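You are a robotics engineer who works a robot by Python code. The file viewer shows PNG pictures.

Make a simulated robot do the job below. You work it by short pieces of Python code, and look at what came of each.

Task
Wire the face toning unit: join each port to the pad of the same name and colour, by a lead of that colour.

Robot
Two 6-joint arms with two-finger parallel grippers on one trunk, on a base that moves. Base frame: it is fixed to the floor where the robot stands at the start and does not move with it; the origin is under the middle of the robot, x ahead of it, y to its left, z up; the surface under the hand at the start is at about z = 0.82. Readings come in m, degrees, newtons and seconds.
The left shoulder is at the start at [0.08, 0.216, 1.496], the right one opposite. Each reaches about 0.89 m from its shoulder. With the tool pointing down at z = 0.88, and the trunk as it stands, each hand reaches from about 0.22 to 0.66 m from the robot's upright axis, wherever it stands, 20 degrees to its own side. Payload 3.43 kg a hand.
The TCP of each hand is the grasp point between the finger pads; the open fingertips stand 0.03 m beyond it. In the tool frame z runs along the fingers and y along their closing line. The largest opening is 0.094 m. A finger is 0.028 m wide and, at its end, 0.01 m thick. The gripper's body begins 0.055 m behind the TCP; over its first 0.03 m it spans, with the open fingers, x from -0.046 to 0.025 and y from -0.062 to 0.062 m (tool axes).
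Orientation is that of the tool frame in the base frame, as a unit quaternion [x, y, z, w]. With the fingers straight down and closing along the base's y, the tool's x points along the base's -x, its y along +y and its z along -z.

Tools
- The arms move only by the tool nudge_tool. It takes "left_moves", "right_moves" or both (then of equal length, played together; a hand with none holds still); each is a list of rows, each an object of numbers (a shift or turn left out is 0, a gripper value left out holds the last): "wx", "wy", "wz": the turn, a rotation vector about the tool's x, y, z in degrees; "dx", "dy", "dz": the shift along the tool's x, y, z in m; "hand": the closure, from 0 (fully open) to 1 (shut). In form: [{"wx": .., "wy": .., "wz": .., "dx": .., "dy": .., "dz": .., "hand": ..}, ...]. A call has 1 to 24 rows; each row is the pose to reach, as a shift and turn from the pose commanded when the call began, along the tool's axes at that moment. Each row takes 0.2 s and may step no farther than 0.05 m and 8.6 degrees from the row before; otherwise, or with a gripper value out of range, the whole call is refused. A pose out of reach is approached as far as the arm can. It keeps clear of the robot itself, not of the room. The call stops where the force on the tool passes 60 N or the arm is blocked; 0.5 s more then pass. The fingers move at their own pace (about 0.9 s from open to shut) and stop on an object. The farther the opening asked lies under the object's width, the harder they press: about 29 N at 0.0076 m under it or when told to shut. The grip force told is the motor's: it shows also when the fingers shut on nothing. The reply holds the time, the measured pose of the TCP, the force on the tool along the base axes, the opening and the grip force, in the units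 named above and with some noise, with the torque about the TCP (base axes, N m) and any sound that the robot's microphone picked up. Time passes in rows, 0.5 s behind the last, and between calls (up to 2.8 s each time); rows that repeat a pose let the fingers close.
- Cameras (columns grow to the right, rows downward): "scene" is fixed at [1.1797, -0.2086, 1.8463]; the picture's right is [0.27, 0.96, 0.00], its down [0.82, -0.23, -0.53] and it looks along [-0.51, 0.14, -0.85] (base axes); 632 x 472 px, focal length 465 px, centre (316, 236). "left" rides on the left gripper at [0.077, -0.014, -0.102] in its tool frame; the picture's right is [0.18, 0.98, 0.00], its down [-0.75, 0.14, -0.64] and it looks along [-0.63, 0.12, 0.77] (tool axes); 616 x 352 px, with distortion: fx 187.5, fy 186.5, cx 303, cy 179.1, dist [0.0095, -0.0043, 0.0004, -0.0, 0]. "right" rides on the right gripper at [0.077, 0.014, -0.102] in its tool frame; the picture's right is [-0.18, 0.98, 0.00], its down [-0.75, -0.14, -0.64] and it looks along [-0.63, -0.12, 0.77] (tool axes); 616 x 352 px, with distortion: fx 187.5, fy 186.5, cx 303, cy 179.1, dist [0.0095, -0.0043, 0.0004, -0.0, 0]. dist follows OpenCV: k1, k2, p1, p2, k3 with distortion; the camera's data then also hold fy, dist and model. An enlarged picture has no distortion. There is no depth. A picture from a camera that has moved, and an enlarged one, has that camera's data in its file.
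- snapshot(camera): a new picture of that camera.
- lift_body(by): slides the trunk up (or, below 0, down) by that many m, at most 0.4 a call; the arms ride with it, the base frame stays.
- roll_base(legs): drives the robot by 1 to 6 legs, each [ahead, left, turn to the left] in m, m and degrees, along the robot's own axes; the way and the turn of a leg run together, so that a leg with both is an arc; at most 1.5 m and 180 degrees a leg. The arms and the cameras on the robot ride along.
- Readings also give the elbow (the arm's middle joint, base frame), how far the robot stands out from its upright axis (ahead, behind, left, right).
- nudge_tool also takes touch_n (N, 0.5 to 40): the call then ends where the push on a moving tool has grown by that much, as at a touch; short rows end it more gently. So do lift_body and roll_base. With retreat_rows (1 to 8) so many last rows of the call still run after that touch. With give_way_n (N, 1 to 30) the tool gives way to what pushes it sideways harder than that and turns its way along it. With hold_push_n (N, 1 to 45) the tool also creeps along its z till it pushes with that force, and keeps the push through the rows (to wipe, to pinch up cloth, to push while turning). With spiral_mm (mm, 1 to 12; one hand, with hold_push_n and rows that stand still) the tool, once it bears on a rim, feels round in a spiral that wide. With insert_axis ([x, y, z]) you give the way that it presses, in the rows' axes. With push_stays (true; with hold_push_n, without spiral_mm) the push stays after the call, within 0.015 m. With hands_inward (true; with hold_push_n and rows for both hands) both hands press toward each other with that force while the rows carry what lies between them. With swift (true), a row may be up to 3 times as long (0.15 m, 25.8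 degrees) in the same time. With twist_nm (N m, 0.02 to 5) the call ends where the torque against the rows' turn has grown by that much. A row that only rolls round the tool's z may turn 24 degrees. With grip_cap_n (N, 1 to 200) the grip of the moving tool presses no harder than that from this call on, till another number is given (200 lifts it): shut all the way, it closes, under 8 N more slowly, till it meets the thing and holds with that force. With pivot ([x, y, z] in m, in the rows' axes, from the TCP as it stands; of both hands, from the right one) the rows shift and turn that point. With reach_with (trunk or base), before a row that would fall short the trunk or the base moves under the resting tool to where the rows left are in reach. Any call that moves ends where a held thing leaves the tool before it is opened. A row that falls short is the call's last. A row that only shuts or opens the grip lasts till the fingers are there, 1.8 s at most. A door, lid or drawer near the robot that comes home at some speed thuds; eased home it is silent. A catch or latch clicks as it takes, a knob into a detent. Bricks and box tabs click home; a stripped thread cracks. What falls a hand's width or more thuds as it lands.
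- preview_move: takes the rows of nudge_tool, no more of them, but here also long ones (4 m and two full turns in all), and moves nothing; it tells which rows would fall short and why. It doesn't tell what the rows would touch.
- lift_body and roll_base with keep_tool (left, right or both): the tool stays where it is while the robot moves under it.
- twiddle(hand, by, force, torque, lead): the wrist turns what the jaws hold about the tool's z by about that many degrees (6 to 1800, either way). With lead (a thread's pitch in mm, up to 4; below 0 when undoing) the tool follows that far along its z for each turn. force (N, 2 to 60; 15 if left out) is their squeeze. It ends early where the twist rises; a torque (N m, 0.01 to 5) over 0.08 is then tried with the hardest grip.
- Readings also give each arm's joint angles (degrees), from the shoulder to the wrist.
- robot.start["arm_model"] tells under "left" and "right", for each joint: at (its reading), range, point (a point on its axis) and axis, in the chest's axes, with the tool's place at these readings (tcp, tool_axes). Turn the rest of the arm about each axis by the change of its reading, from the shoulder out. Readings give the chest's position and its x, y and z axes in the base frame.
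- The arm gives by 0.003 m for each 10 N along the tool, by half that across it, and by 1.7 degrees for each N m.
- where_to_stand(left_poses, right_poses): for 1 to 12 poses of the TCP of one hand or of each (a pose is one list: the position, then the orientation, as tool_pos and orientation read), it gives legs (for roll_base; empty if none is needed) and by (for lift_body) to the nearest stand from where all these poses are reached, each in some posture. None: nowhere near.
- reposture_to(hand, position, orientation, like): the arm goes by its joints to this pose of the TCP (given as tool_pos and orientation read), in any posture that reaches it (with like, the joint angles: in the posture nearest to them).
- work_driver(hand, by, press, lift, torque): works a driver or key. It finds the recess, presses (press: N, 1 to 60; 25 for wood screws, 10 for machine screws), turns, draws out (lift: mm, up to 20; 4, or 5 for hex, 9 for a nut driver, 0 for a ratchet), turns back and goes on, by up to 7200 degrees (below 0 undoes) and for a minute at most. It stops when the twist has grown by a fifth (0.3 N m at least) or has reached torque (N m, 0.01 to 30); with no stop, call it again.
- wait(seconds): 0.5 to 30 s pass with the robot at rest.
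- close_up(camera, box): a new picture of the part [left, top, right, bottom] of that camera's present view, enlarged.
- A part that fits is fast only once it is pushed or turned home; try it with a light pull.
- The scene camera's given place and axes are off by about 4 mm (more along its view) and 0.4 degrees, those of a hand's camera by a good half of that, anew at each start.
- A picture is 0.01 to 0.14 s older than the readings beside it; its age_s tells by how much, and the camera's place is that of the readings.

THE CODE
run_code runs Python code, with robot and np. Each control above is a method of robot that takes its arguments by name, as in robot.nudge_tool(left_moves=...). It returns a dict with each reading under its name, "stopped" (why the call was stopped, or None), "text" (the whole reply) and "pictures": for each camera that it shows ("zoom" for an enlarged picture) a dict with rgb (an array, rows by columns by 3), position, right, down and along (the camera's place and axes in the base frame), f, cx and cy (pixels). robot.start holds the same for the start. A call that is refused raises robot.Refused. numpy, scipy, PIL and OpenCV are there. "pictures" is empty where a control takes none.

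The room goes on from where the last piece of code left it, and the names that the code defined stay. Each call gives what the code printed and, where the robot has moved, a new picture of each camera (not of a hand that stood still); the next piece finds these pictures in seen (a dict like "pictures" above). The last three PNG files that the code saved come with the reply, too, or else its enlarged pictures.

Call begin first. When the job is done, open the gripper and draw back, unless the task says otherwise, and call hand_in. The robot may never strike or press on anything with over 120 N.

Request:
begin()

```text
The code runs in /workdir/runs/start0.
time_s: 0.0
left_tool_pos: [0.5657, 0.2952, 1.0001]
left_orientation: [0.001, 1.0, -0.001, 0.0]
left_wrist_force: [0.7, 0.1, 0.8]
left_moment: [-0.02, -0.02, 0.05]
left_opening: 0.094
left_gripper_force: 0.0
left_joint angles: [9.5, 22.6, 0.0, 79.5, 0.0, -102.0, -9.5]
left_elbow: [0.2541, 0.246, 1.177]
right_tool_pos: [0.5981, -0.2229, 1.0901]
right_orientation: [0.0, 1.0, 0.0, 0.0]
right_wrist_force: [0.1, 0.1, 0.2]
right_moment: [-0.01, -0.02, -0.05]
right_opening: 0.0942
right_gripper_force: 0.0
right_joint angles: [0.8, 29.9, 0.0, 84.2, 0.0, -114.1, -0.8]
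right_elbow: [0.2912, -0.2187, 1.2039]
trunk travel left (down, up): [-0.827, 0.013]
robot x, y, heading: [0.0025, -0.0031, -0.2]
stands out: [0.644, 0.332, 0.358, 0.304]
chest position: [-0.0006, 0.0001, 1.4954]
chest axes: [[1.0, 0.0, -0.0003], [0.0, 1.0, 0.0], [0.0003, 0.0, 1.0]]
at 0 s; pictures: scene, right, left
```

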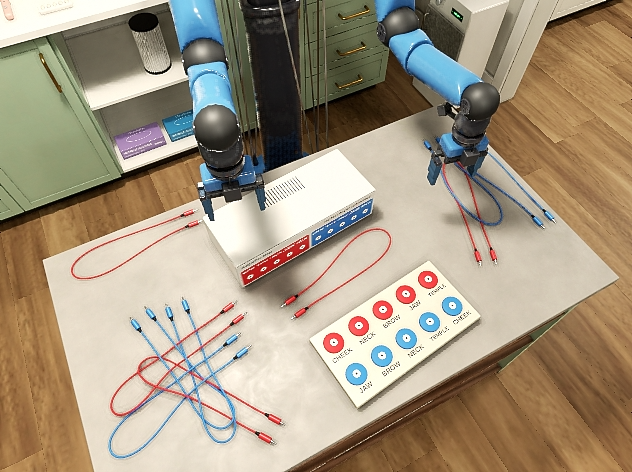

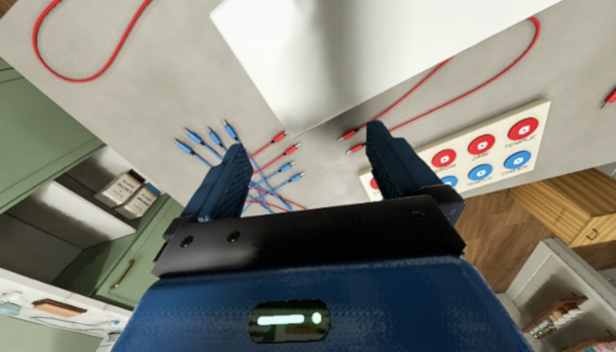

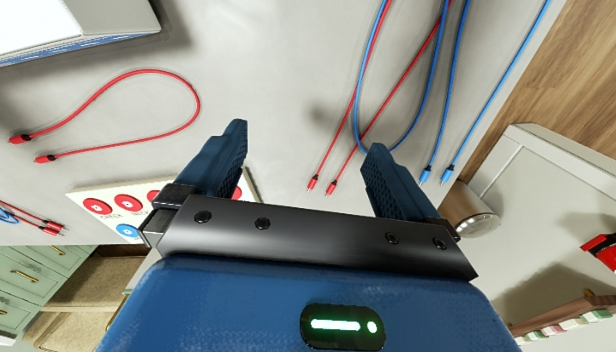

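```python
from PIL import Image
import os
print(robot.start.keys())
print(robot.start['arm_model'])
def cu(cam, box, name):
    r = robot.close_up(camera=cam, box=box)
    p = r['pictures']['zoom']
    Image.fromarray(p['rgb']).save(name+'.png')
    print(name, p['rgb'].shape, {k:v for k,v in p.items() if k!='rgb'})
    return p
z1=cu('scene',[225,180,385,300],'z1')
z2=cu('scene',[300,250,490,410],'z2')
z3=cu('scene',[90,280,310,470],'z3')
```

```text
dict_keys(['stopped', 'text', 'time_s', 'left_tool_pos', 'left_orientation', 'left_wrist_force', 'left_moment', 'left_opening', 'left_gripper_force', 'left_joint angles', 'left_elbow', 'right_tool_pos', 'right_orientation', 'right_wrist_force', 'right_moment', 'right_opening', 'right_gripper_force', 'right_joint angles', 'right_elbow', 'trunk travel left (down, up)', 'robot x, y, heading', 'stands out', 'chest position', 'chest axes', 'pictures', 'arm_model'])
{'left': {'at': [9.45, 22.56, 0.0, 79.45, 0.0, -102.01, -9.45], 'range': [[-107.0, 107.0], [-66.0, 124.0], [0.0, 0.0], [2.0, 147.0], [-164.0, 164.0], [-115.0, 115.0], [-172.0, 172.0]], 'point': [[0.0796, 0.2156, 0.1021], [0.0796, 0.2156, 0.0002], [0.1208, 0.2225, -0.1002], [0.2505, 0.2441, -0.3202], [0.3562, 0.2617, -0.3352], [0.5645, 0.2964, -0.2902], [0.5645, 0.2964, -0.3602]], 'axis': [[-0.0003, 0.0, 1.0], [0.1643, -0.9864, 0.0], [0.0, 0.0, 0.0], [0.1643, -0.9864, 0.0], [-0.9648, -0.1607, -0.2084], [0.1643, -0.9864, 0.0], [-0.0003, 0.0, 1.0]], 'slides': [False, False, False, False, False, False, False], 'tcp': [0.5646, 0.2964, -0.4952], 'tool_axes': [[-1.0, -0.0001, -0.0003], [-0.0001, 1.0, 0.0], [0.0003, 0.0, -1.0]]}, 'right': {'at': [0.83, 29.9, 0.0, 84.24, 0.0, -114.14, -0.83], 'range': [[-107.0, 107.0], [-66.0, 124.0], [0.0, 0.0], [2.0, 147.0], [-164.0, 164.0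], [-115.0, 115.0], [-172.0, 172.0]], 'point': [[0.0796, -0.2157, 0.1021], [0.0796, -0.2157, 0.0002], [0.1338, -0.2164, -0.094], [0.2924, -0.2187, -0.2955], [0.4003, -0.2203, -0.2876], [0.5973, -0.2231, -0.1993], [0.5973, -0.2231, -0.2693]], 'axis': [[0.0003, 0.0, -1.0], [-0.0144, -0.9999, 0.0], [0.0, 0.0, 0.0], [-0.0144, -0.9999, 0.0], [0.9123, -0.0132, 0.4093], [-0.0145, -0.9999, 0.0], [0.0003, 0.0, -1.0]], 'slides': [False, False, False, False, False, False, False], 'tcp': [0.5973, -0.2231, -0.4043], 'tool_axes': [[-1.0, 0.0, -0.0003], [0.0, 1.0, 0.0], [0.0003, 0.0, -1.0]]}}
z1 (472, 632, 3) {'position': array([ 1.1797, -0.2086,  1.8463]), 'right': array([0.2673, 0.9636, 0.    ]), 'down': array([ 0.8157, -0.2263, -0.5324]), 'along': array([-0.5131,  0.1423, -0.8465]), 'f': 1828.2, 'cx': 359.3, 'cy': 220.3, 'age_s': 0.039}
z2 (472, 632, 3) {'position': array([ 1.1797, -0.2086,  1.8463]), 'right': array([0.2673, 0.9636, 0.    ]), 'down': array([ 0.8157, -0.2263, -0.5324]), 'along': array([-0.5131,  0.1423, -0.8465]), 'f': 1371.2, 'cx': 82.9, 'cy': -41.3, 'age_s': 0.039}
z3 (472, 632, 3) {'position': array([ 1.1797, -0.2086,  1.8463]), 'right': array([0.2673, 0.9636, 0.    ]), 'down': array([ 0.8157, -0.2263, -0.5324]), 'along': array([-0.5131,  0.1423, -0.8465]), 'f': 1154.7, 'cx': 604.2, 'cy': -109.3, 'age_s': 0.039}
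at 0 s; pictures: z1.png, z2.png, z3.png
```

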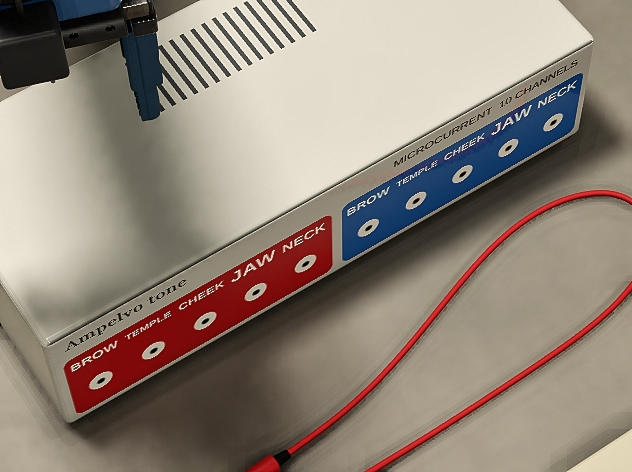

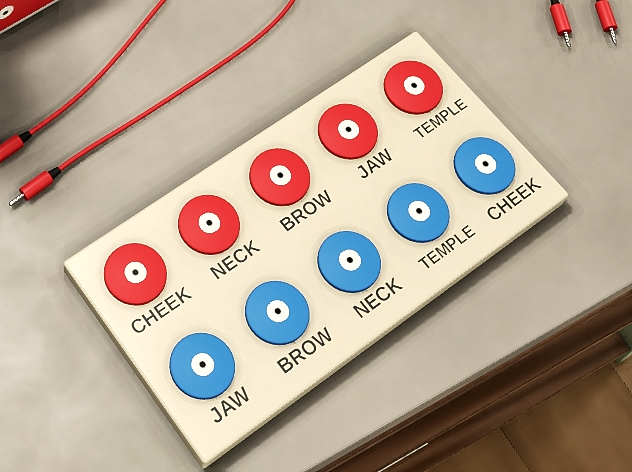

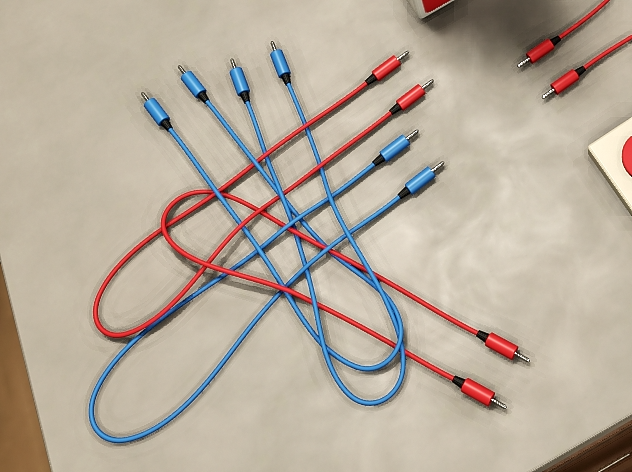

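```python
z4=cu('scene',[400,120,580,280],'z4')
z5=cu('scene',[55,180,235,300],'z5')
z6=cu('scene',[265,275,335,330],'z6')
```

```text
z4 (472, 632, 3) {'position': array([ 1.1797, -0.2086,  1.8463]), 'right': array([0.2673, 0.9636, 0.    ]), 'down': array([ 0.8157, -0.2263, -0.5324]), 'along': array([-0.5131,  0.1423, -0.8465]), 'f': 1371.2, 'cx': -197.3, 'cy': 342.2, 'age_s': 0.039}
z5 (472, 632, 3) {'position': array([ 1.1797, -0.2086,  1.8463]), 'right': array([0.2673, 0.9636, 0.    ]), 'down': array([ 0.8157, -0.2263, -0.5324]), 'along': array([-0.5131,  0.1423, -0.8465]), 'f': 1632.0, 'cx': 916.4, 'cy': 222.0, 'age_s': 0.039}
z6 (472, 632, 3) {'position': array([ 1.1797, -0.2086,  1.8463]), 'right': array([0.2673, 0.9636, 0.    ]), 'down': array([ 0.8157, -0.2263, -0.5324]), 'along': array([-0.5131,  0.1423, -0.8465]), 'f': 3988.9, 'cx': 453.3, 'cy': -334.7, 'age_s': 0.039}
at 0 s; pictures: z4.png, z5.png, z6.png
```

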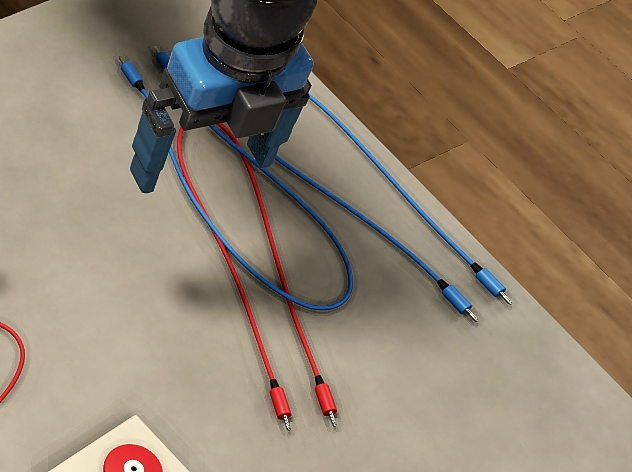

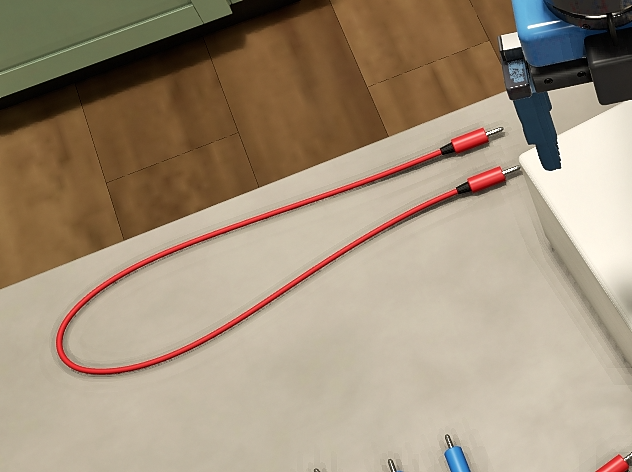

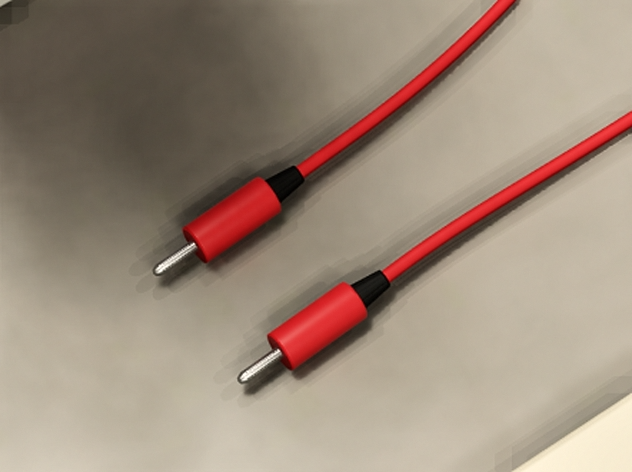

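```python
np.set_printoptions(precision=4, suppress=True, linewidth=160)
def ray(p,u,v):
    d=np.array(p['along'])+np.array(p['right'])*(u-p['cx'])/p['f']+np.array(p['down'])*(v-p['cy'])/p.get('fy',p['f'])
    return np.array(p['position']), d/np.linalg.norm(d)
def onz(p,u,v,z):
    o,d=ray(p,u,v); return o+d*(z-o[2])/d[2]
def proj(p,X):
    d=np.array(X)-np.array(p['position']); zz=d@np.array(p['along'])
    return np.array([p['cx']+p['f']*(d@np.array(p['right']))/zz, p['cy']+p.get('fy',p['f'])*(d@np.array(p['down']))/zz])
S=robot.start['pictures']['scene']
print({k:v for k,v in robot.start['pictures']['left'].items() if k!='rgb'})
print('table', [onz(S,*q,0.82) for q in [(43,259),(619,279),(96,471),(290,471),(450,110)]])
print('unit bottom', onz(z1,72,422,0.82), onz(z1,580,136,0.82))
for h in [0.89,0.9,0.91,0.92]:
    print('top',h, onz(z1,47,343,h), onz(z1,594,42,h), onz(S,338,149,h), onz(z5,520,152,h))
print('board',[onz(z2,*q,0.835) for q in [(65,263),(415,32),(569,193),(205,463)]])
for q in [(135,272),(209,222),(280,175),(348,129),(414,85),(202,364),(277,311),(349,260),(419,211),(485,163)]:
    print('pad',onz(z2,*q,0.838))
print('plug', [onz(z6,*q,0.826) for q in [(155,272),(195,245),(272,195),(302,175)]], np.linalg.norm(onz(z6,220,203,0.826)-onz(z6,245,240,0.826)))
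for q in [(143,93),(180,66),(233,59),(272,42),(409,52),(433,81),(419,131),(443,163),(529,360),(507,408)]:
    print('tip',onz(z3,*q,0.826))
for q in [(289,430),(335,427),(477,320),(511,303),(119,56),(153,46)]:
    print('tip',onz(z4,*q,0.826))
for q in [(503,128),(521,168),(58,345)]:
    print('tip',onz(z5,*q,0.826))
```

```text
{'position': array([0.4895, 0.2819, 1.1013]), 'right': array([-0.1843,  0.9829, -0.0002]), 'down': array([0.7542, 0.1415, 0.6413]), 'along': array([ 0.6303,  0.1179, -0.7674]), 'f': 187.5, 'cx': 303.0, 'cy': 179.1, 'fy': 186.5, 'dist': array([ 0.0095, -0.0043,  0.0004, -0.    ,  0.    ]), 'model': 'radial', 'age_s': 0.031}
table [array([ 0.4393, -0.7199,  0.82  ]), array([0.8779, 0.6502, 0.82  ]), array([ 0.9707, -0.6025,  0.82  ]), array([ 1.0733, -0.2325,  0.82  ]), array([0.2192, 0.4951, 0.82  ])]
unit bottom [ 0.6524 -0.2473  0.82  ] [0.5324 0.1274 0.82  ]
top 0.89 [ 0.6334 -0.2492  0.89  ] [0.5077 0.1381 0.89  ] [0.3434 0.0862 0.89  ] [ 0.468  -0.3039  0.89  ]
top 0.9 [ 0.6391 -0.2488  0.9   ] [0.5147 0.1345 0.9   ] [0.3521 0.0832 0.9   ] [ 0.4754 -0.3029  0.9   ]
top 0.91 [ 0.6448 -0.2484  0.91  ] [0.5218 0.1309 0.91  ] [0.3609 0.0801 0.91  ] [ 0.4829 -0.3019  0.91  ]
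top 0.92 [ 0.6505 -0.248   0.92  ] [0.5288 0.1272 0.92  ] [0.3696 0.077  0.92  ] [ 0.4903 -0.3009  0.92  ]
board [array([ 0.8279, -0.1253,  0.835 ]), array([0.7119, 0.2116, 0.835 ]), array([0.8788, 0.2717, 0.835 ]), array([ 0.996, -0.068,  0.835])]
pad [ 0.85   -0.0761  0.838 ]
pad [ 0.827  -0.0094  0.838 ]
pad [0.8048 0.057  0.838 ]
pad [0.7818 0.1234 0.838 ]
pad [0.7593 0.1901 0.838 ]
pad [ 0.9298 -0.0488  0.838 ]
pad [0.9073 0.0176 0.838 ]
pad [0.8846 0.084  0.838 ]
pad [0.8621 0.151  0.838 ]
pad [0.8386 0.2174 0.838 ]
plug [array([ 0.7297, -0.1692,  0.826 ]), array([ 0.7248, -0.1567,  0.826 ]), array([ 0.7159, -0.1325,  0.826 ]), array([ 0.7122, -0.1229,  0.826 ])] 0.013324932407237783
tip [ 0.6619 -0.515   0.826 ]
tip [ 0.6434 -0.4793  0.826 ]
tip [ 0.6496 -0.4299  0.826 ]
tip [ 0.6417 -0.3919  0.826 ]
tip [ 0.6874 -0.2664  0.826 ]
tip [ 0.7229 -0.2499  0.826 ]
tip [ 0.7681 -0.2718  0.826 ]
tip [ 0.8039 -0.2565  0.826 ]
tip [ 0.9887 -0.2205  0.826 ]
tip [ 1.0197 -0.2464  0.826 ]
tip [0.7556 0.3354 0.826 ]
tip [0.7633 0.3742 0.826 ]
tip [0.6989 0.5462 0.826 ]
tip [0.6908 0.5849 0.826 ]
tip [0.3171 0.3628 0.826 ]
tip [0.3135 0.4014 0.826 ]
tip [ 0.3946 -0.3196  0.826 ]
tip [ 0.4352 -0.3116  0.826 ]
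tip [ 0.4982 -0.6477  0.826 ]
at 0 s; pictures: none, as the robot has not moved
```

```python
import time, cv2
from scipy.spatial.transform import Rotation as Rot
from scipy.optimize import least_squares
AM=robot.start['arm_model']
def fk_chest(h,q,allpts=False):
    m=AM[h]; R=np.eye(3); t=np.zeros(3); pts=[]
    for i in range(7):
        ax=np.array(m['axis'][i]); p=np.array(m['point'][i])
        pts.append(R@p+t)
        if i==2: continue
        Ri=Rot.from_rotvec(ax/np.linalg.norm(ax)*np.radians(q[i]-m['at'][i])).as_matrix()
        t=R@(p-Ri@p)+t; R=R@Ri
    P=R@np.array(m['tcp'])+t; Rt=R@np.array(m['tool_axes']).T
    return (P,Rt,pts) if allpts else (P,Rt)
st=robot.start
for h in ['left','right']:
    P,R=fk_chest(h,st[h+'_joint angles']); C=np.array(st['chest axes']).T
    print(C@P+st['chest position'], st[h+'_tool_pos'])
# ports on the face plane
A=onz(z1,72,422,0.82); B=onz(z1,580,136,0.82); u=(B-A)/np.linalg.norm(B-A); n=np.array([u[1],-u[0],0])
print(u,n,np.degrees(np.arctan2(n[1],n[0])))
def onplane(p,uu,vv,P0,nn):
    o,d=ray(p,uu,vv); return o+d*((P0-o)@nn)/(d@nn)
for q in [(100,381),(153,350),(205,321),(256,292),(305,264),(368,228),(416,201),(462,174),(508,148),(553,122)]:
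    print(onplane(z1,*q,A,n))
r=robot.wait(seconds=0.5); print(r['text'])
```

```text
[0.5643 0.297  1.0007] [0.5657, 0.2952, 1.0001]
[ 0.5966 -0.2227  1.0907] [0.5981, -0.2229, 1.0901]
[-0.3051  0.9523  0.    ] [0.9523 0.3051 0.    ] 17.76531280557964
[ 0.6451 -0.2245  0.85  ]
[ 0.6337 -0.1889  0.8516]
[ 0.6223 -0.1535  0.8516]
[ 0.611  -0.1181  0.8522]
[ 0.5999 -0.0834  0.853 ]
[ 0.5853 -0.038   0.854 ]
[ 0.574  -0.0027  0.8543]
[0.563  0.0317 0.856 ]
[0.5518 0.0668 0.8564]
[0.5406 0.1016 0.8576]
time_s: 0.5
left_tool_pos: [0.5657, 0.2953, 1.0]
left_orientation: [0.001, 1.0, -0.001, 0.0]
left_wrist_force: [0.3, 0.1, 0.1]
left_mean force: [0.14, 0.47, -0.33]
left_moment: [0.05, -0.03, 0.01]
left_opening: 0.094
left_gripper_force: 0.0
left_joint angles: [9.5, 22.6, 0.0, 79.4, 0.0, -102.0, -9.5]
left_elbow: [0.2541, 0.246, 1.177]
right_tool_pos: [0.5981, -0.2229, 1.0901]
right_orientation: [0.0, 1.0, 0.0, 0.0]
right_wrist_force: [0.5, 0.0, 0.6]
right_mean force: [0.1, 0.11, 0.1]
right_moment: [0.03, 0.0, 0.01]
right_opening: 0.0942
right_gripper_force: 0.0
right_joint angles: [0.8, 29.9, 0.0, 84.2, 0.0, -114.1, -0.8]
right_elbow: [0.2912, -0.2187, 1.2039]
trunk travel left (down, up): [-0.827, 0.013]
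robot x, y, heading: [0.0025, -0.0031, -0.2]
stands out: [0.644, 0.332, 0.358, 0.304]
chest position: [-0.0006, 0.0001, 1.4954]
chest axes: [[1.0, 0.0, -0.0003], [0.0, 1.0, 0.0], [0.0003, 0.0, 1.0]]
at 1 s; pictures: scene
```

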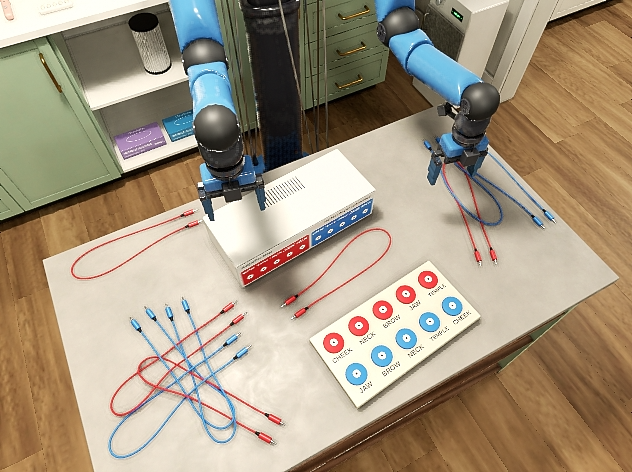

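```python
LAST={'r':r}
def upd(r):
    LAST['r']=r; return r
def pose(h,r=None):
    r=r or LAST['r']; return np.array(r[h+'_tool_pos']), Rot.from_quat(r[h+'_orientation']).as_matrix()
def rz(a): return Rot.from_euler('z',a,degrees=True).as_matrix()
def ry(a): return Rot.from_euler('y',a,degrees=True).as_matrix()
def rx(a): return Rot.from_euler('x',a,degrees=True).as_matrix()
RD=np.array([[-1,0,0],[0,1,0],[0,0,-1.]])
def tool(yaw,tilt=0,side=0):
    # yaw: direction of tool -x (the way the camera faces); tilt>0: fingers swing toward that direction (camera goes low)
    return rz(yaw)@ry(-tilt)@rx(side)@RD
def row(P0,R0,P,R,hand=None):
    d=R0.T@(P-P0); w=np.degrees(Rot.from_matrix(R0.T@R).as_rotvec())
    o=dict(dx=float(d[0]),dy=float(d[1]),dz=float(d[2]),wx=float(w[0]),wy=float(w[1]),wz=float(w[2]))
    if hand is not None: o['hand']=float(hand)
    return o
def interp(P0,R0,P1,R1,ds=0.04,da=7.5,nmin=1):
    w=Rot.from_matrix(R0.T@R1).as_rotvec()
    N=max(nmin,int(np.ceil(np.linalg.norm(P1-P0)/ds)),int(np.ceil(np.degrees(np.linalg.norm(w))/da)))
    return [(P0+(P1-P0)*k/N, R0@Rot.from_rotvec(w*k/N).as_matrix()) for k in range(1,N+1)]
def brief(r,hs=('left','right')):
    s='t=%.1f stop=%s'%(r['time_s'],r['stopped'])
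    for h in hs:
        s+='\n %s p=%s F=%s M=%s open=%.4f grip=%.1f q=%s'%(h,r[h+'_tool_pos'],r.get(h+'_mean force',r[h+'_wrist_force']),r[h+'_moment'],r[h+'_opening'],r[h+'_gripper_force'],r[h+'_joint angles'])
    print(s)
def follow(h,path,hand=None,quiet=False,**kw):
    i=0
    while i<len(path):
        P0,R0=pose(h); ch=path[i:i+24]; i+=24
        r=upd(robot.nudge_tool(**{h+'_moves':[row(P0,R0,P,R,hand) for P,R in ch]},**kw))
        if r['stopped']: break
    if not quiet or r['stopped']:
        brief(r,[h])
    P,R=pose(h); e=np.linalg.norm(P-path[-1][0]); ea=np.degrees(Rot.from_matrix(R.T@path[-1][1]).magnitude())
    if e>0.004 or ea>2: print('  !! off target by %.4f m %.1f deg'%(e,ea))
    return r
def mkpath(h,wps,ds=0.04,da=7.5):
    P0,R0=pose(h); path=[]
    for P,R in wps:
        P=P0 if P is None else np.array(P,float); R=R0 if R is None else R
        path+=interp(P0,R0,P,R,ds,da); P0,R0=P,R
    return path
def move(h,P=None,R=None,hand=None,ds=0.04,da=7.5,**kw):
    return follow(h,mkpath(h,[(P,R)],ds,da),hand,**kw)
def chest(r=None):
    r=r or LAST['r']; return np.array(r['chest position']), np.array(r['chest axes']).T
IDX=[0,1,3,4,5,6]
def ik(h,P,R,q0,ch=None):
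    cp,C=ch or chest(); Pc=C.T@(P-cp); Rc=C.T@R
    rg=np.array(AM[h]['range'])[IDX]
    def f(x):
        q=np.zeros(7); q[IDX]=x; p,Rm=fk_chest(h,q)
        return np.r_[(p-Pc),0.2*Rot.from_matrix(Rm@Rc.T).as_rotvec()]
    x0=np.clip(np.array(q0,float)[IDX],rg[:,0]+0.01,rg[:,1]-0.01)
    s=least_squares(f,x0,bounds=(rg[:,0],rg[:,1]),x_scale=50,xtol=1e-6,ftol=1e-8,gtol=1e-10,max_nfev=60)
    q=np.zeros(7); q[IDX]=s.x
    return q,np.linalg.norm(s.fun)
for h,P,R in [('left',[0.55,0.3,1.45],tool(25,55)),('right',[0.55,-0.3,1.45],tool(-25,55))]:
    print(ik(h,np.array(P),R,LAST['r'][h+'_joint angles']))
    P0,R0=pose(h)
    print(robot.preview_move(**{h+'_moves':[row(P0,R0,np.array(P),R)]})['text'])
```

```text
(array([   1.3775,   37.8365,    0.    ,  136.803 ,  -23.2026, -115.    ,    2.0553]), np.float64(0.02059263108824511))
left hand would fall short: row 1 (row 1: joint 5 at its end (1 is at the shoulder); short by 0.227 m and 30.0 degrees; no clear posture reaches the last pose from here; it does with the base -0.071 m ahead and 0.071 to the left; it does with the tool turned by [10.0, -7.0, 9.0] degrees about the base axes; with reach_with the robot looks for a place from which the rows are in reach)
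(array([   1.4174,   37.849 ,    0.    ,  136.8091,  -23.182 , -115.    ,    2.0343]), np.float64(0.020649330955691846))
right hand would fall short: row 1 (row 1: joint 5 at its end (1 is at the shoulder); short by 0.35 m and 56.0 degrees; no clear posture reaches the last pose from here; it does with the base -0.071 m ahead and 0.071 to the left; it does with the tool turned by [1.0, -12.0, 9.0] degrees about the base axes; with reach_with the robot looks for a place from which the rows are in reach)
at 1 s; pictures: scene
```

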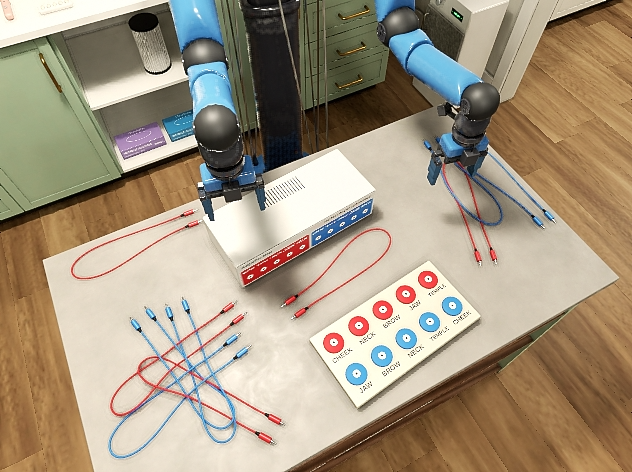

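```python
def fk(h,q,ch=None,allpts=False):
    cp,C=ch or chest(); o=fk_chest(h,q,True)
    return (cp+C@o[0],C@o[1],[cp+C@p for p in o[2]]) if allpts else (cp+C@o[0],C@o[1])
def curq(h): return np.array(LAST['r'][h+'_joint angles'],float)
def jpath(h,q1,q0=None,ds=0.04,da=7.5,N=None):
    q0=curq(h) if q0 is None else np.array(q0,float); q1=np.array(q1,float)
    n=N or 1
    while True:
        ps=[fk(h,q0+(q1-q0)*k/n) for k in range(n+1)]
        ok=all(np.linalg.norm(a[0]-b[0])<=ds and np.degrees(Rot.from_matrix(a[1].T@b[1]).magnitude())<=da for a,b in zip(ps,ps[1:]))
        if ok or N: return ps[1:]
        n+=max(1,n//6)
def follow2(pl,pr,hl=None,hr=None,**kw):
    n=max(len(pl),len(pr)); pl=pl+[pl[-1]]*(n-len(pl)); pr=pr+[pr[-1]]*(n-len(pr))
    for i in range(0,n,24):
        Pl,Rl=pose('left'); Pr,Rr=pose('right')
        r=upd(robot.nudge_tool(left_moves=[row(Pl,Rl,P,R,hl) for P,R in pl[i:i+24]],right_moves=[row(Pr,Rr,P,R,hr) for P,R in pr[i:i+24]],**kw))
        if r['stopped']: break
    brief(r); return r
ql=[20,65,0,90,0,-95,0]; qr=[20,65,0,90,0,-95,0]
pl=jpath('left',ql); pr=jpath('right',qr)
print(len(pl),len(pr),pl[-1],pr[-1], min(p[0][2] for p in pl), min(p[0][2] for p in pr))
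r=follow2(pl,pr)
```

```text
16 16 (array([0.7267, 0.4516, 1.5457]), array([[-0.4698, -0.3421,  0.8138],
       [-0.171 ,  0.9397,  0.2963],
       [-0.866 ,  0.    , -0.5   ]])) (array([ 0.7269, -0.4513,  1.5456]), array([[-0.4698,  0.342 ,  0.8138],
       [ 0.171 ,  0.9397, -0.2962],
       [-0.866 ,  0.0001, -0.5   ]])) 1.027240979855626 1.113011555067718
t=4.8 stop=None
 left p=[0.7248, 0.4517, 1.5431] F=[0.0, 0.1, -0.1] M=[-0.03, 0.0, 0.0] open=0.0940 grip=0.1 q=[20.1, 64.6, 0.0, 90.9, 0.1, -95.5, -0.3]
 right p=[0.724, -0.45, 1.5473] F=[0.2, -0.4, -0.2] M=[-0.03, -0.01, 0.01] open=0.0942 grip=0.1 q=[20.1, 64.9, 0.0, 90.9, 0.3, -95.6, 0.0]
at 5 s; pictures: scene, right, left
```

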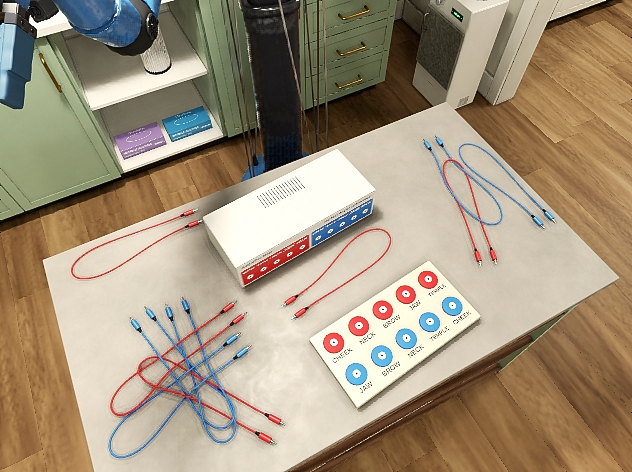

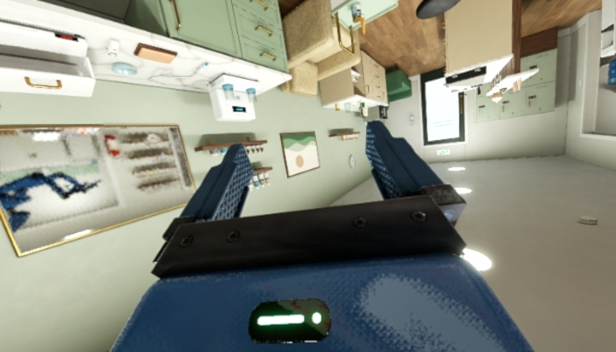

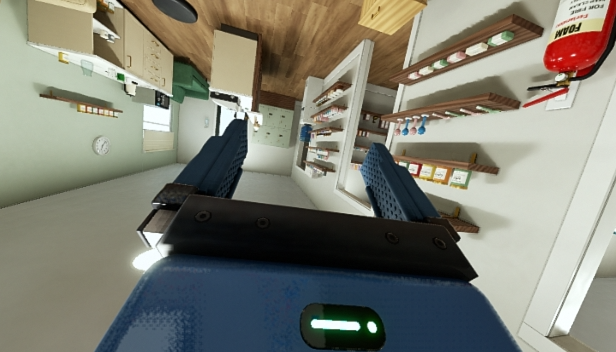

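```python
ql=[25,75,0,62,0,-113,0]; qr=[25,75,0,62,0,-113,0]
pl=jpath('left',ql); pr=jpath('right',qr)
print(pl[-1][0],pr[-1][0])
r=follow2(pl,pr)
def big(p,name,s=2,flip=True):
    im=Image.fromarray(p['rgb']); 
    if flip: im=im.rotate(180)
    im.resize((im.width*s,im.height*s),Image.LANCZOS).save(name+'.png')
pL=robot.snapshot(camera='left')['pictures']['left']; pR=robot.snapshot(camera='right')['pictures']['right']
big(pL,'a'); big(pR,'b')
```

```text
[0.7009 0.5059 1.4575] [ 0.701  -0.5058  1.4574]
t=6.4 stop=None
 left p=[0.7019, 0.5068, 1.4588] F=[-0.2, 0.0, -0.9] M=[-0.01, -0.02, -0.02] open=0.0940 grip=0.1 q=[25.1, 75.4, 0.0, 61.7, 0.1, -113.1, 0.2]
 right p=[0.7011, -0.506, 1.4565] F=[-0.2, -0.7, -0.6] M=[0.01, -0.01, 0.03] open=0.0942 grip=0.0 q=[25.1, 75.0, 0.0, 62.0, 0.1, -113.2, 0.0]
at 6 s; pictures: scene, right, left, a.png, b.png
```

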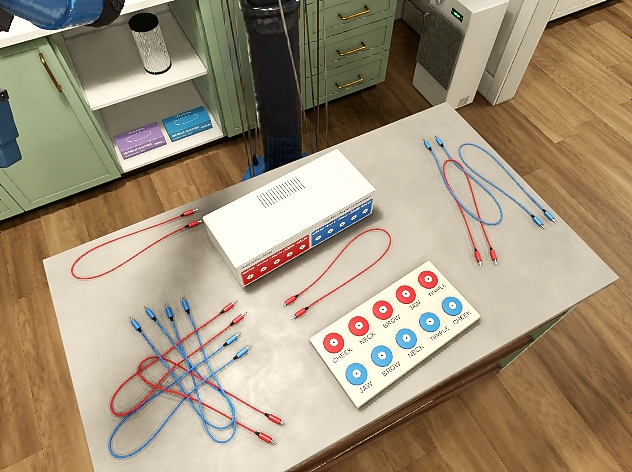

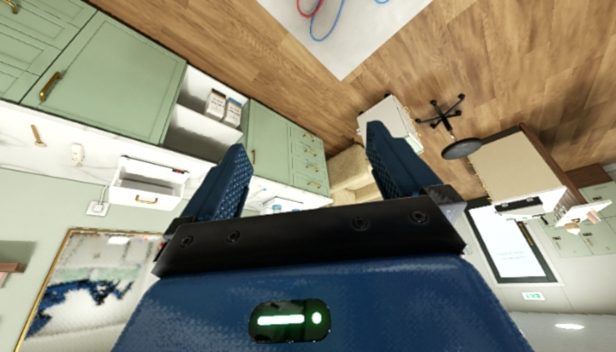

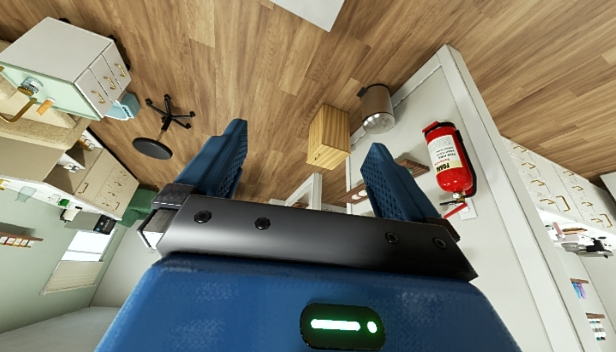

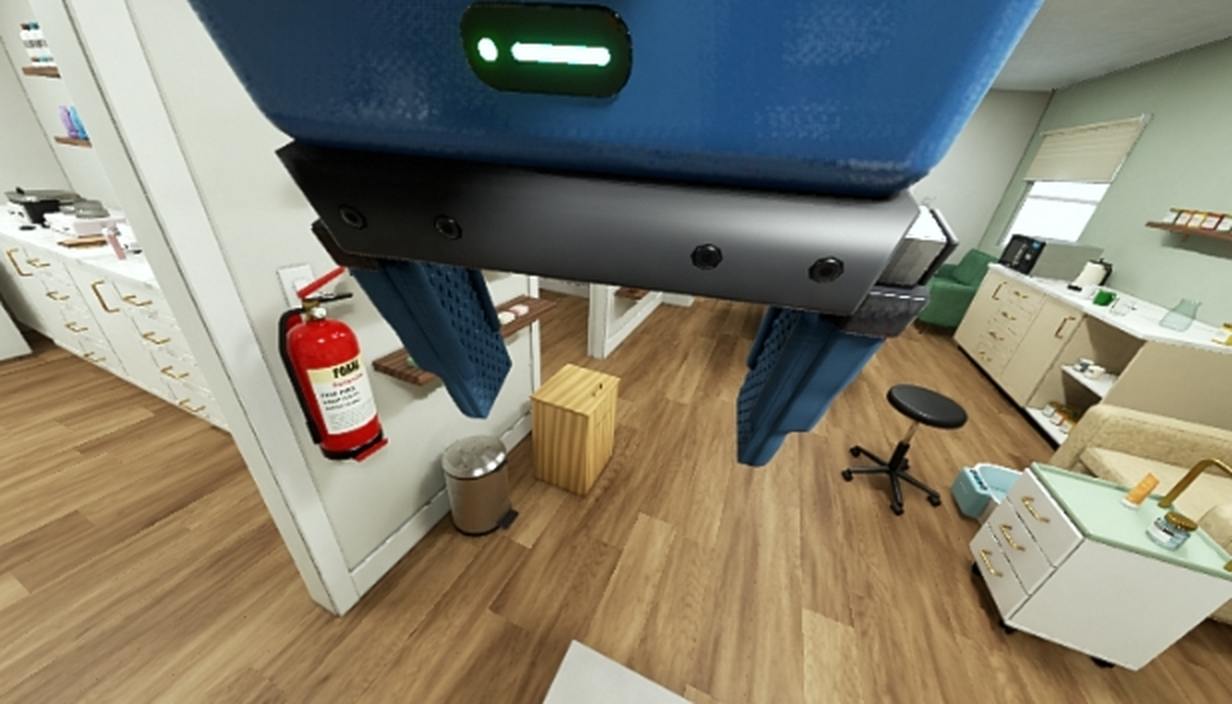

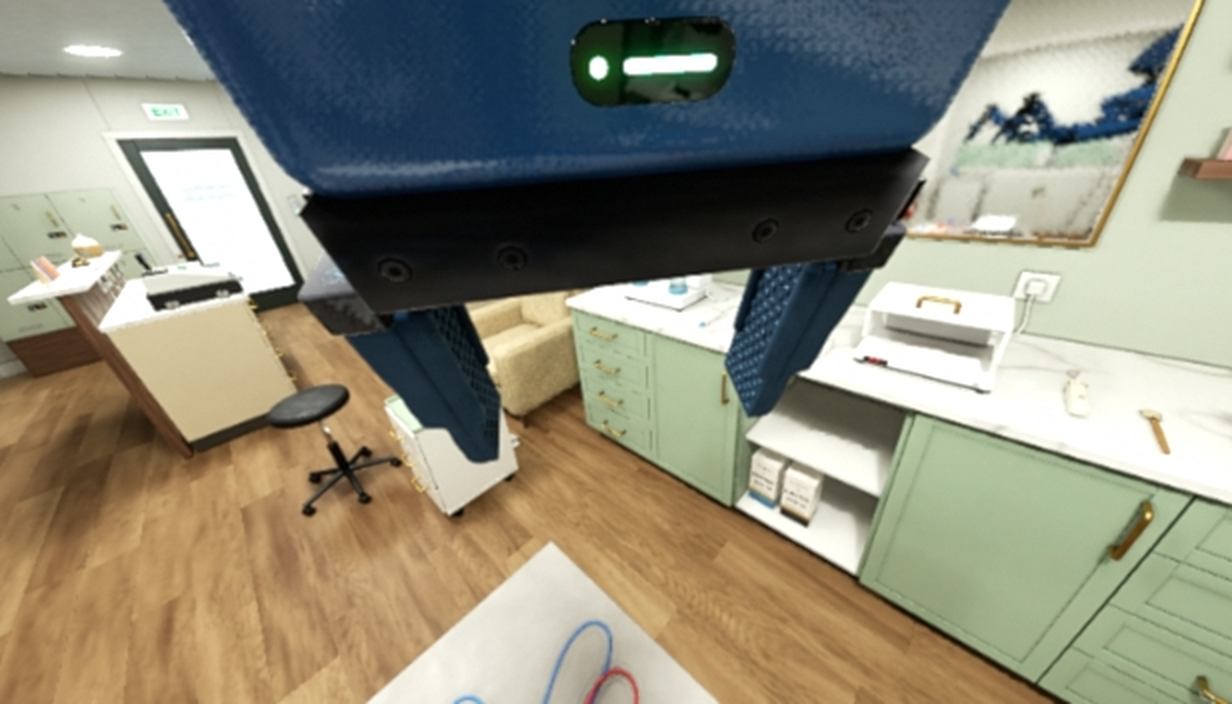

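```python
from PIL import ImageDraw
def projN(p,X):
    d=X-np.array(p['position']); z=d@np.array(p['along']); zz=np.where(z>1e-3,z,np.nan)
    x=(d@np.array(p['right']))/zz; y=(d@np.array(p['down']))/zz
    if 'dist' in p:
        k1,k2,p1,p2,k3=p['dist']; r2=x*x+y*y; r2=np.where(r2<5,r2,np.nan); s=1+k1*r2+k2*r2*r2
        x,y=x*s+2*p1*x*y+p2*(r2+2*x*x), y*s+p1*(r2+2*y*y)+2*p2*x*y
    return np.stack([p['cx']+p['f']*x,p['cy']+p.get('fy',p['f'])*y],-1)
def ray(p,u,v):
    x=(u-p['cx'])/p['f']; y=(v-p['cy'])/p.get('fy',p['f'])
    if 'dist' in p:
        K=np.array([[p['f'],0,p['cx']],[0,p['fy'],p['cy']],[0,0,1]])
        x,y=cv2.undistortPoints(np.array([[[u,v]]],float),K,np.array(p['dist'],float))[0,0]
    d=np.array(p['along'])+np.array(p['right'])*x+np.array(p['down'])*y
    return np.array(p['position']), d/np.linalg.norm(d)
for nm,p,qs in [('L',pL,[(446,44),(390,85),(324,103),(349,112),(345,148),(330,31),(128,70),(113,38),(55,18),(148,97),(193,115),(135,95)]),('R',pR,[(186,60),(95,12),(250,100),(390,94),(358,114),(462,96),(325,142)])]:
    for q in qs: print(nm,q,onz(p,*q,0.0)[:2])
print('table corners',onz(pL,330,31,0.82),onz(pR,340,81,0.82),onz(S,446,102,0.82),onz(S,43,259,0.82))
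for q in [(0,222),(125,178),(225,140),(330,100),(385,85),(412,85),(452,112),(495,105),(510,98),(555,20)]: print('S',q,onz(S,*q,0)[:2])
```

```text
L (446, 44) [0.7249 1.6088]
L (390, 85) [1.1445 1.5965]
L (324, 103) [1.6483 1.2772]
L (349, 112) [1.5748 1.5521]
L (345, 148) [2.0354 1.9734]
L (330, 31) [1.1527 0.9071]
L (128, 70) [ 2.4763 -0.3386]
L (113, 38) [ 2.1976 -0.4031]
L (55, 18) [ 2.2855 -0.7489]
L (148, 97) [ 2.7411 -0.2008]
L (193, 115) [2.7173 0.2232]
L (135, 95) [ 2.8001 -0.3145]
R (186, 60) [ 0.877  -1.5852]
R (95, 12) [ 0.4068 -1.7189]
R (250, 100) [ 1.4195 -1.4948]
R (390, 94) [ 2.2168 -0.3793]
R (358, 114) [ 2.2694 -0.7272]
R (462, 96) [2.7283 0.226 ]
R (325, 142) [ 2.4692 -1.252 ]
table corners [0.8595 0.6584 0.82  ] [ 1.1442 -0.5712  0.82  ] [0.1823 0.4979 0.82  ] [ 0.4393 -0.7199  0.82  ]
S (0, 222) [-0.4197 -1.3335]
S (125, 178) [-0.5356 -0.7422]
S (225, 140) [-0.66   -0.2076]
S (330, 100) [-0.8083  0.4263]
S (385, 85) [-0.8444  0.7751]
S (412, 85) [-0.8019  0.9286]
S (452, 112) [-0.5304  1.0615]
S (495, 105) [-0.5171  1.3215]
S (510, 98) [-0.5467  1.4319]
S (555, 20) [-1.1463  2.0811]
at 6 s; pictures: none, as the robot has not moved
```

```python
# side view: tool y along the line of sight
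P=np.array([0.66,-0.2,1.2]); los=P-np.array(S['position']); los/=np.linalg.norm(los)
for sy in (1,-1):
  for ang in range(0,360,45):
    y=sy*los; z0=np.cross(np.cross(y,[0,0,-1.]),y); z0/=np.linalg.norm(z0)
    z=Rot.from_rotvec(y*np.radians(ang)).apply(z0); R=np.c_[np.cross(y,z),y,z]
    best=min((ik('right',P,R,q0) for q0 in ([0,40,0,90,0,-90,0],[0,40,0,90,80,-60,90],[0,40,0,90,-80,-60,-90])),key=lambda t:t[1])
    if best[1]<0.002: print(sy,ang,z,best)
```

```text
1 0 [ 0.7792 -0.0129 -0.6267] (array([ -2.4855,  18.1709,   0.    , 109.7044,  -2.7523, -76.7475, -87.2203]), np.float64(5.821499960255661e-14))
1 45 [ 0.5392 -0.7161 -0.4431] (array([-19.0602,  26.531 ,   0.    ,  88.9133, -58.7016, -86.6341, -60.239 ]), np.float64(8.312971186202904e-16))
1 270 [0.0165 0.9999 0.    ] (array([  18.1625,   49.8855,    0.    ,   30.3413,   86.9874, -106.9511, -151.4137]), np.float64(4.947548246344234e-13))
1 315 [ 0.5626  0.6979 -0.4431] (array([  15.3177,   24.2623,    0.    ,   92.6023,   55.8537,  -83.1427, -115.8225]), np.float64(4.03615793554233e-16))
-1 0 [ 0.7792 -0.0129 -0.6267] (array([ -2.4745,  18.1702,   0.    , 109.7054,  -2.7435, -76.7475,  92.7707]), np.float64(6.953662937003125e-13))
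-1 45 [ 0.5626  0.6979 -0.4431] (array([ 15.323 ,  24.269 ,   0.    ,  92.5847,  55.8575, -83.1405,  64.1657]), np.float64(1.9196343101336272e-14))
-1 90 [ 0.0165  0.9999 -0.    ] (array([  18.1607,   49.9226,    0.    ,   30.2584,   86.9737, -106.9469,   28.5385]), np.float64(1.8015338648778246e-13))
-1 315 [ 0.5392 -0.7161 -0.4431] (array([-19.0558,  26.5235,   0.    ,  88.9325, -58.699 , -86.6367, 119.7489]), np.float64(1.933858118298671e-15))
at 6 s; pictures: none, as the robot has not moved
```

```python
pr=jpath('right',[-2.47,18.17,0,109.7,-2.74,-76.75,92.77]); print(min(p[0][2] for p in pr))
r=follow('right',pr)
def look_at(cam,X,half,name=None,aspect=None):
    # close-up of camera cam round world point X; half = half width in px of the plain picture
    p=robot.snapshot(camera=cam)['pictures'][cam]; H,W=p['rgb'].shape[:2]
    uv=projN(p,np.array(X,float)); hh=half*H/W
    u=min(max(uv[0],half),W-half); v=min(max(uv[1],hh),H-hh)
    z=robot.close_up(camera=cam,box=[float(u-half),float(v-hh),float(u+half),float(v+hh)])['pictures']['zoom']
    if name: Image.fromarray(z['rgb']).save(name+'.png')
    return z
P,R=pose('right')
def overlay(z,pts,name,s=2,lines=(),col=(255,255,0)):
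    im=Image.fromarray(z['rgb']); im=im.resize((im.width*s,im.height*s),Image.LANCZOS); d=ImageDraw.Draw(im)
    for X in pts:
        lab=None
        if isinstance(X,tuple) and isinstance(X[0],str): lab,X=X
        u,v=(projN(z,np.array(X,float))+0.5)*s-0.5
        if np.isfinite(u):
            d.line([u-4,v,u+4,v],fill=col); d.line([u,v-4,u,v+4],fill=col)
            if lab: d.text((u+5,v+3),lab,fill=col)
    for a,b in lines:
        d.line(list((projN(z,np.array(a,float))+0.5)*s-0.5)+list((projN(z,np.array(b,float))+0.5)*s-0.5),fill=(0,255,0))
    im.save(name+'.png')
za=look_at('scene',P+R@np.array([0.02,0,-0.08]),110)
overlay(za,[('%d,%d'%(x*1000,z*1000),P+R@np.array([x,0,z])) for x in (-0.05,0,0.05,0.1) for z in (0.03,0,-0.05,-0.1,-0.15,-0.2)],'a')
zb=look_at('scene',P,50)
overlay(zb,[P+R@np.array([x,0.052,z]) for x in (-0.014,0,0.014) for z in (0.03,0.02,0.01,0,-0.02)],'b')
```

```text
1.199949204458814
t=9.3 stop=None
 right p=[0.6616, -0.202, 1.2012] F=[0.1, -0.1, 1.2] M=[0.02, 0.01, 0.01] open=0.0942 grip=0.0 q=[-2.3, 18.4, 0.0, 109.5, -2.8, -76.9, 92.6]
at 9 s; pictures: scene, right, a.png, b.png
```

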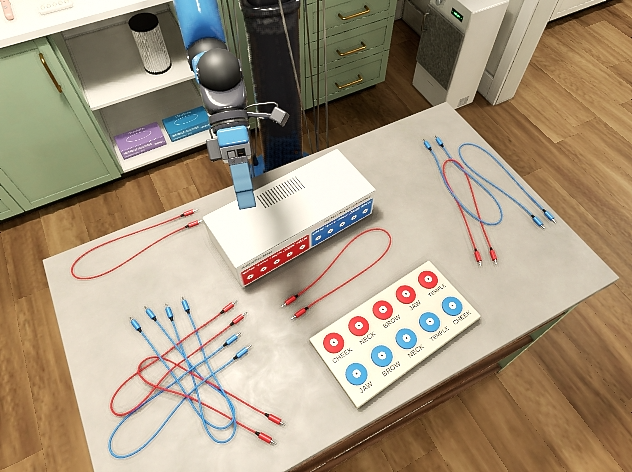

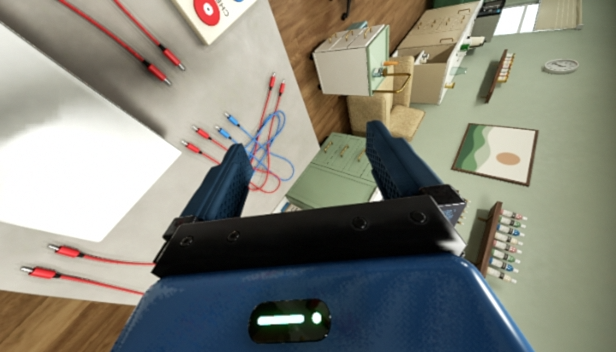

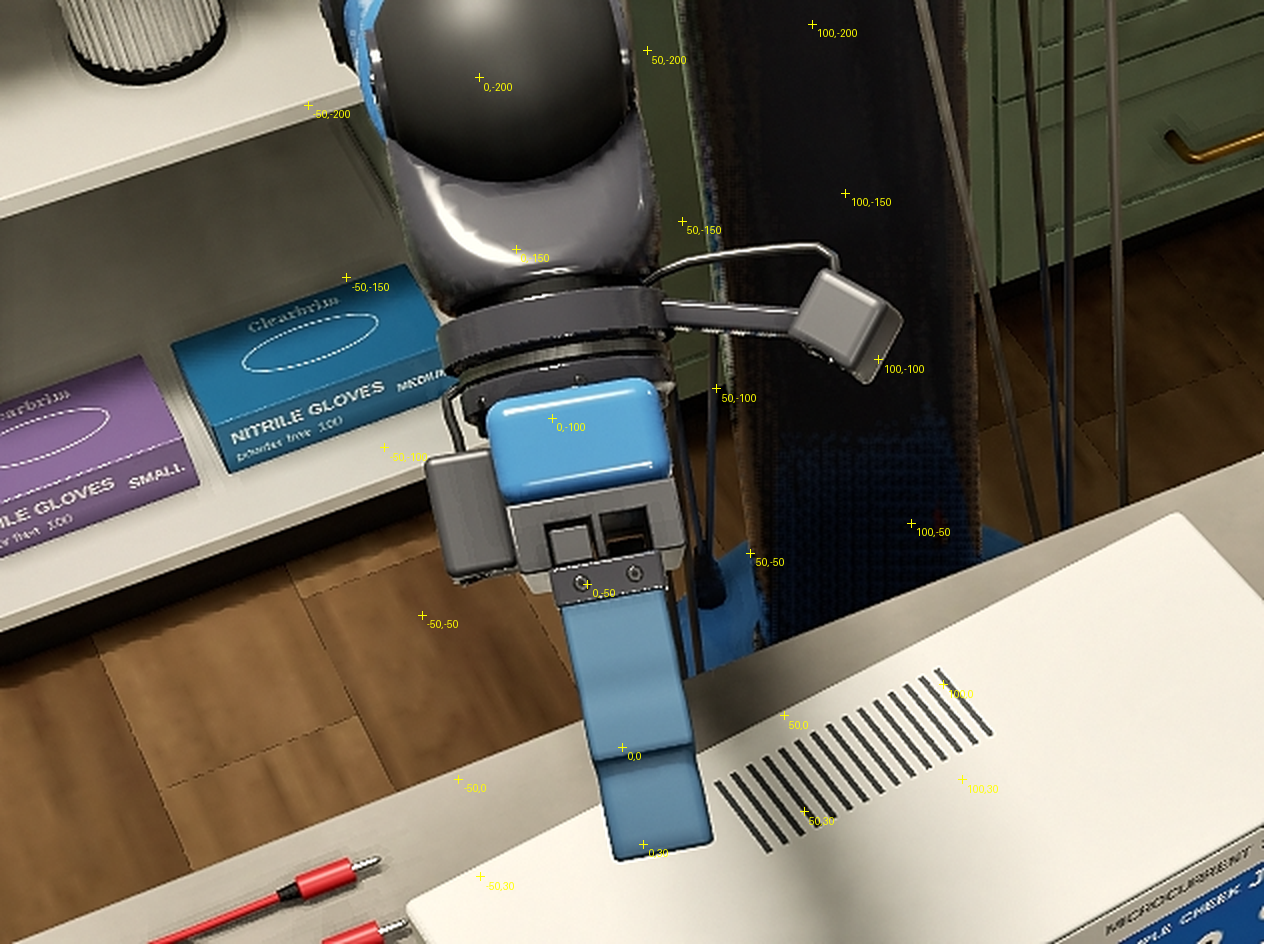

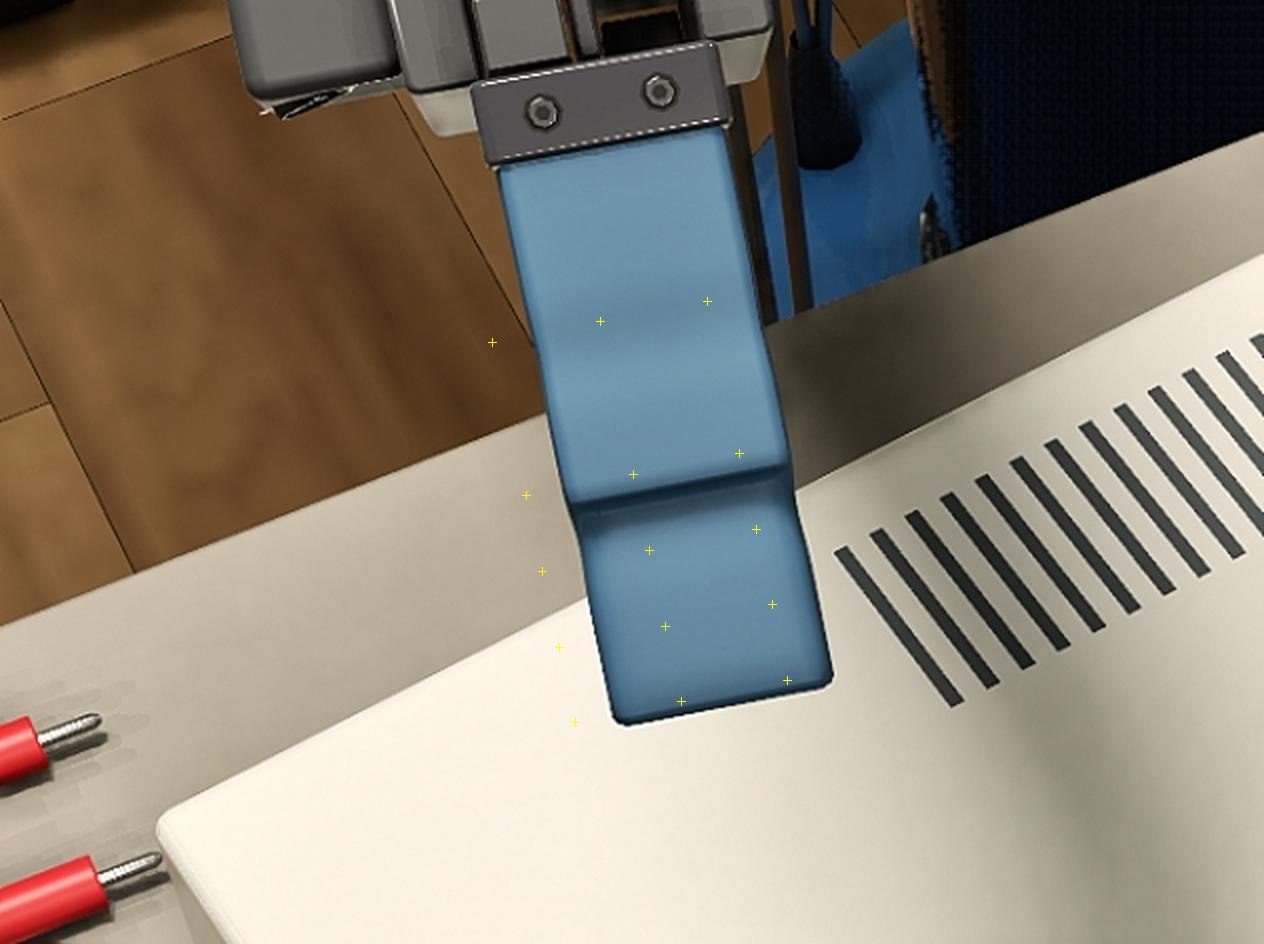

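```python
TH=13.0
Nn=np.array([np.cos(np.radians(TH)),np.sin(np.radians(TH)),0]); Ll=np.array([-Nn[1],Nn[0],0]); Z=np.array([0,0,1.])
def nl(X): X=np.array(X,float); return np.array([X[:2]@Nn[:2],X[:2]@Ll[:2]]+([X[2]] if len(X)>2 else []))
def W(n,l,z): return n*Nn+l*Ll+z*Z
SEEDS=[[0,40,0,70,0,-90,0],[0,40,0,70,80,-70,90],[0,40,0,70,-80,-70,-90],[0,40,0,70,80,-70,-90],[0,40,0,70,-80,-70,90],[0,40,0,70,0,-90,150],[0,40,0,70,0,-90,-150]]
def ik_near(h,P,R,q0=None,ch=None):
    q0=curq(h) if q0 is None else np.array(q0,float)
    sols=[]
    for s in [q0]+SEEDS:
        q,e=ik(h,np.array(P,float),R,s,ch)
        if e<5e-4: sols.append(q)
        if len(sols) and s is q0 and np.abs(q-q0).max()<60: break
    if not sols: return None
    return min(sols,key=lambda q:np.abs(q-q0).sum())
def jmove(h,P,R,hand=None,zmin=0.9,**kw):
    q=ik_near(h,P,R)
    assert q is not None,'no ik'
    p=jpath(h,q); zs=min(a[0][2] for a in p)
    assert zs>=min(zmin,P[2]-0.005,pose(h)[0][2]-0.005),('path low',zs)
    p[-1]=(np.array(P,float),R)
    return follow(h,p,hand,**kw)
# left hand: tuck in, looking down and back at the base
r=jmove('left',np.array([0.36,0.2,1.12]),tool(-30,-15))
r=jmove('right',W(0.36,-0.56,1.02),tool(-60,0))
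print(r['stands out'])
```

```text
Traceback (most recent call last):
  File "code11", line 24, in <module>
    r=jmove('left',np.array([0.36,0.2,1.12]),tool(-30,-15))
  File "code11", line 18, in jmove
    assert q is not None,'no ik'
           ^^^^^^^^^^^^^
AssertionError: no ik
at 9 s; pictures: none, as the robot has not moved
```

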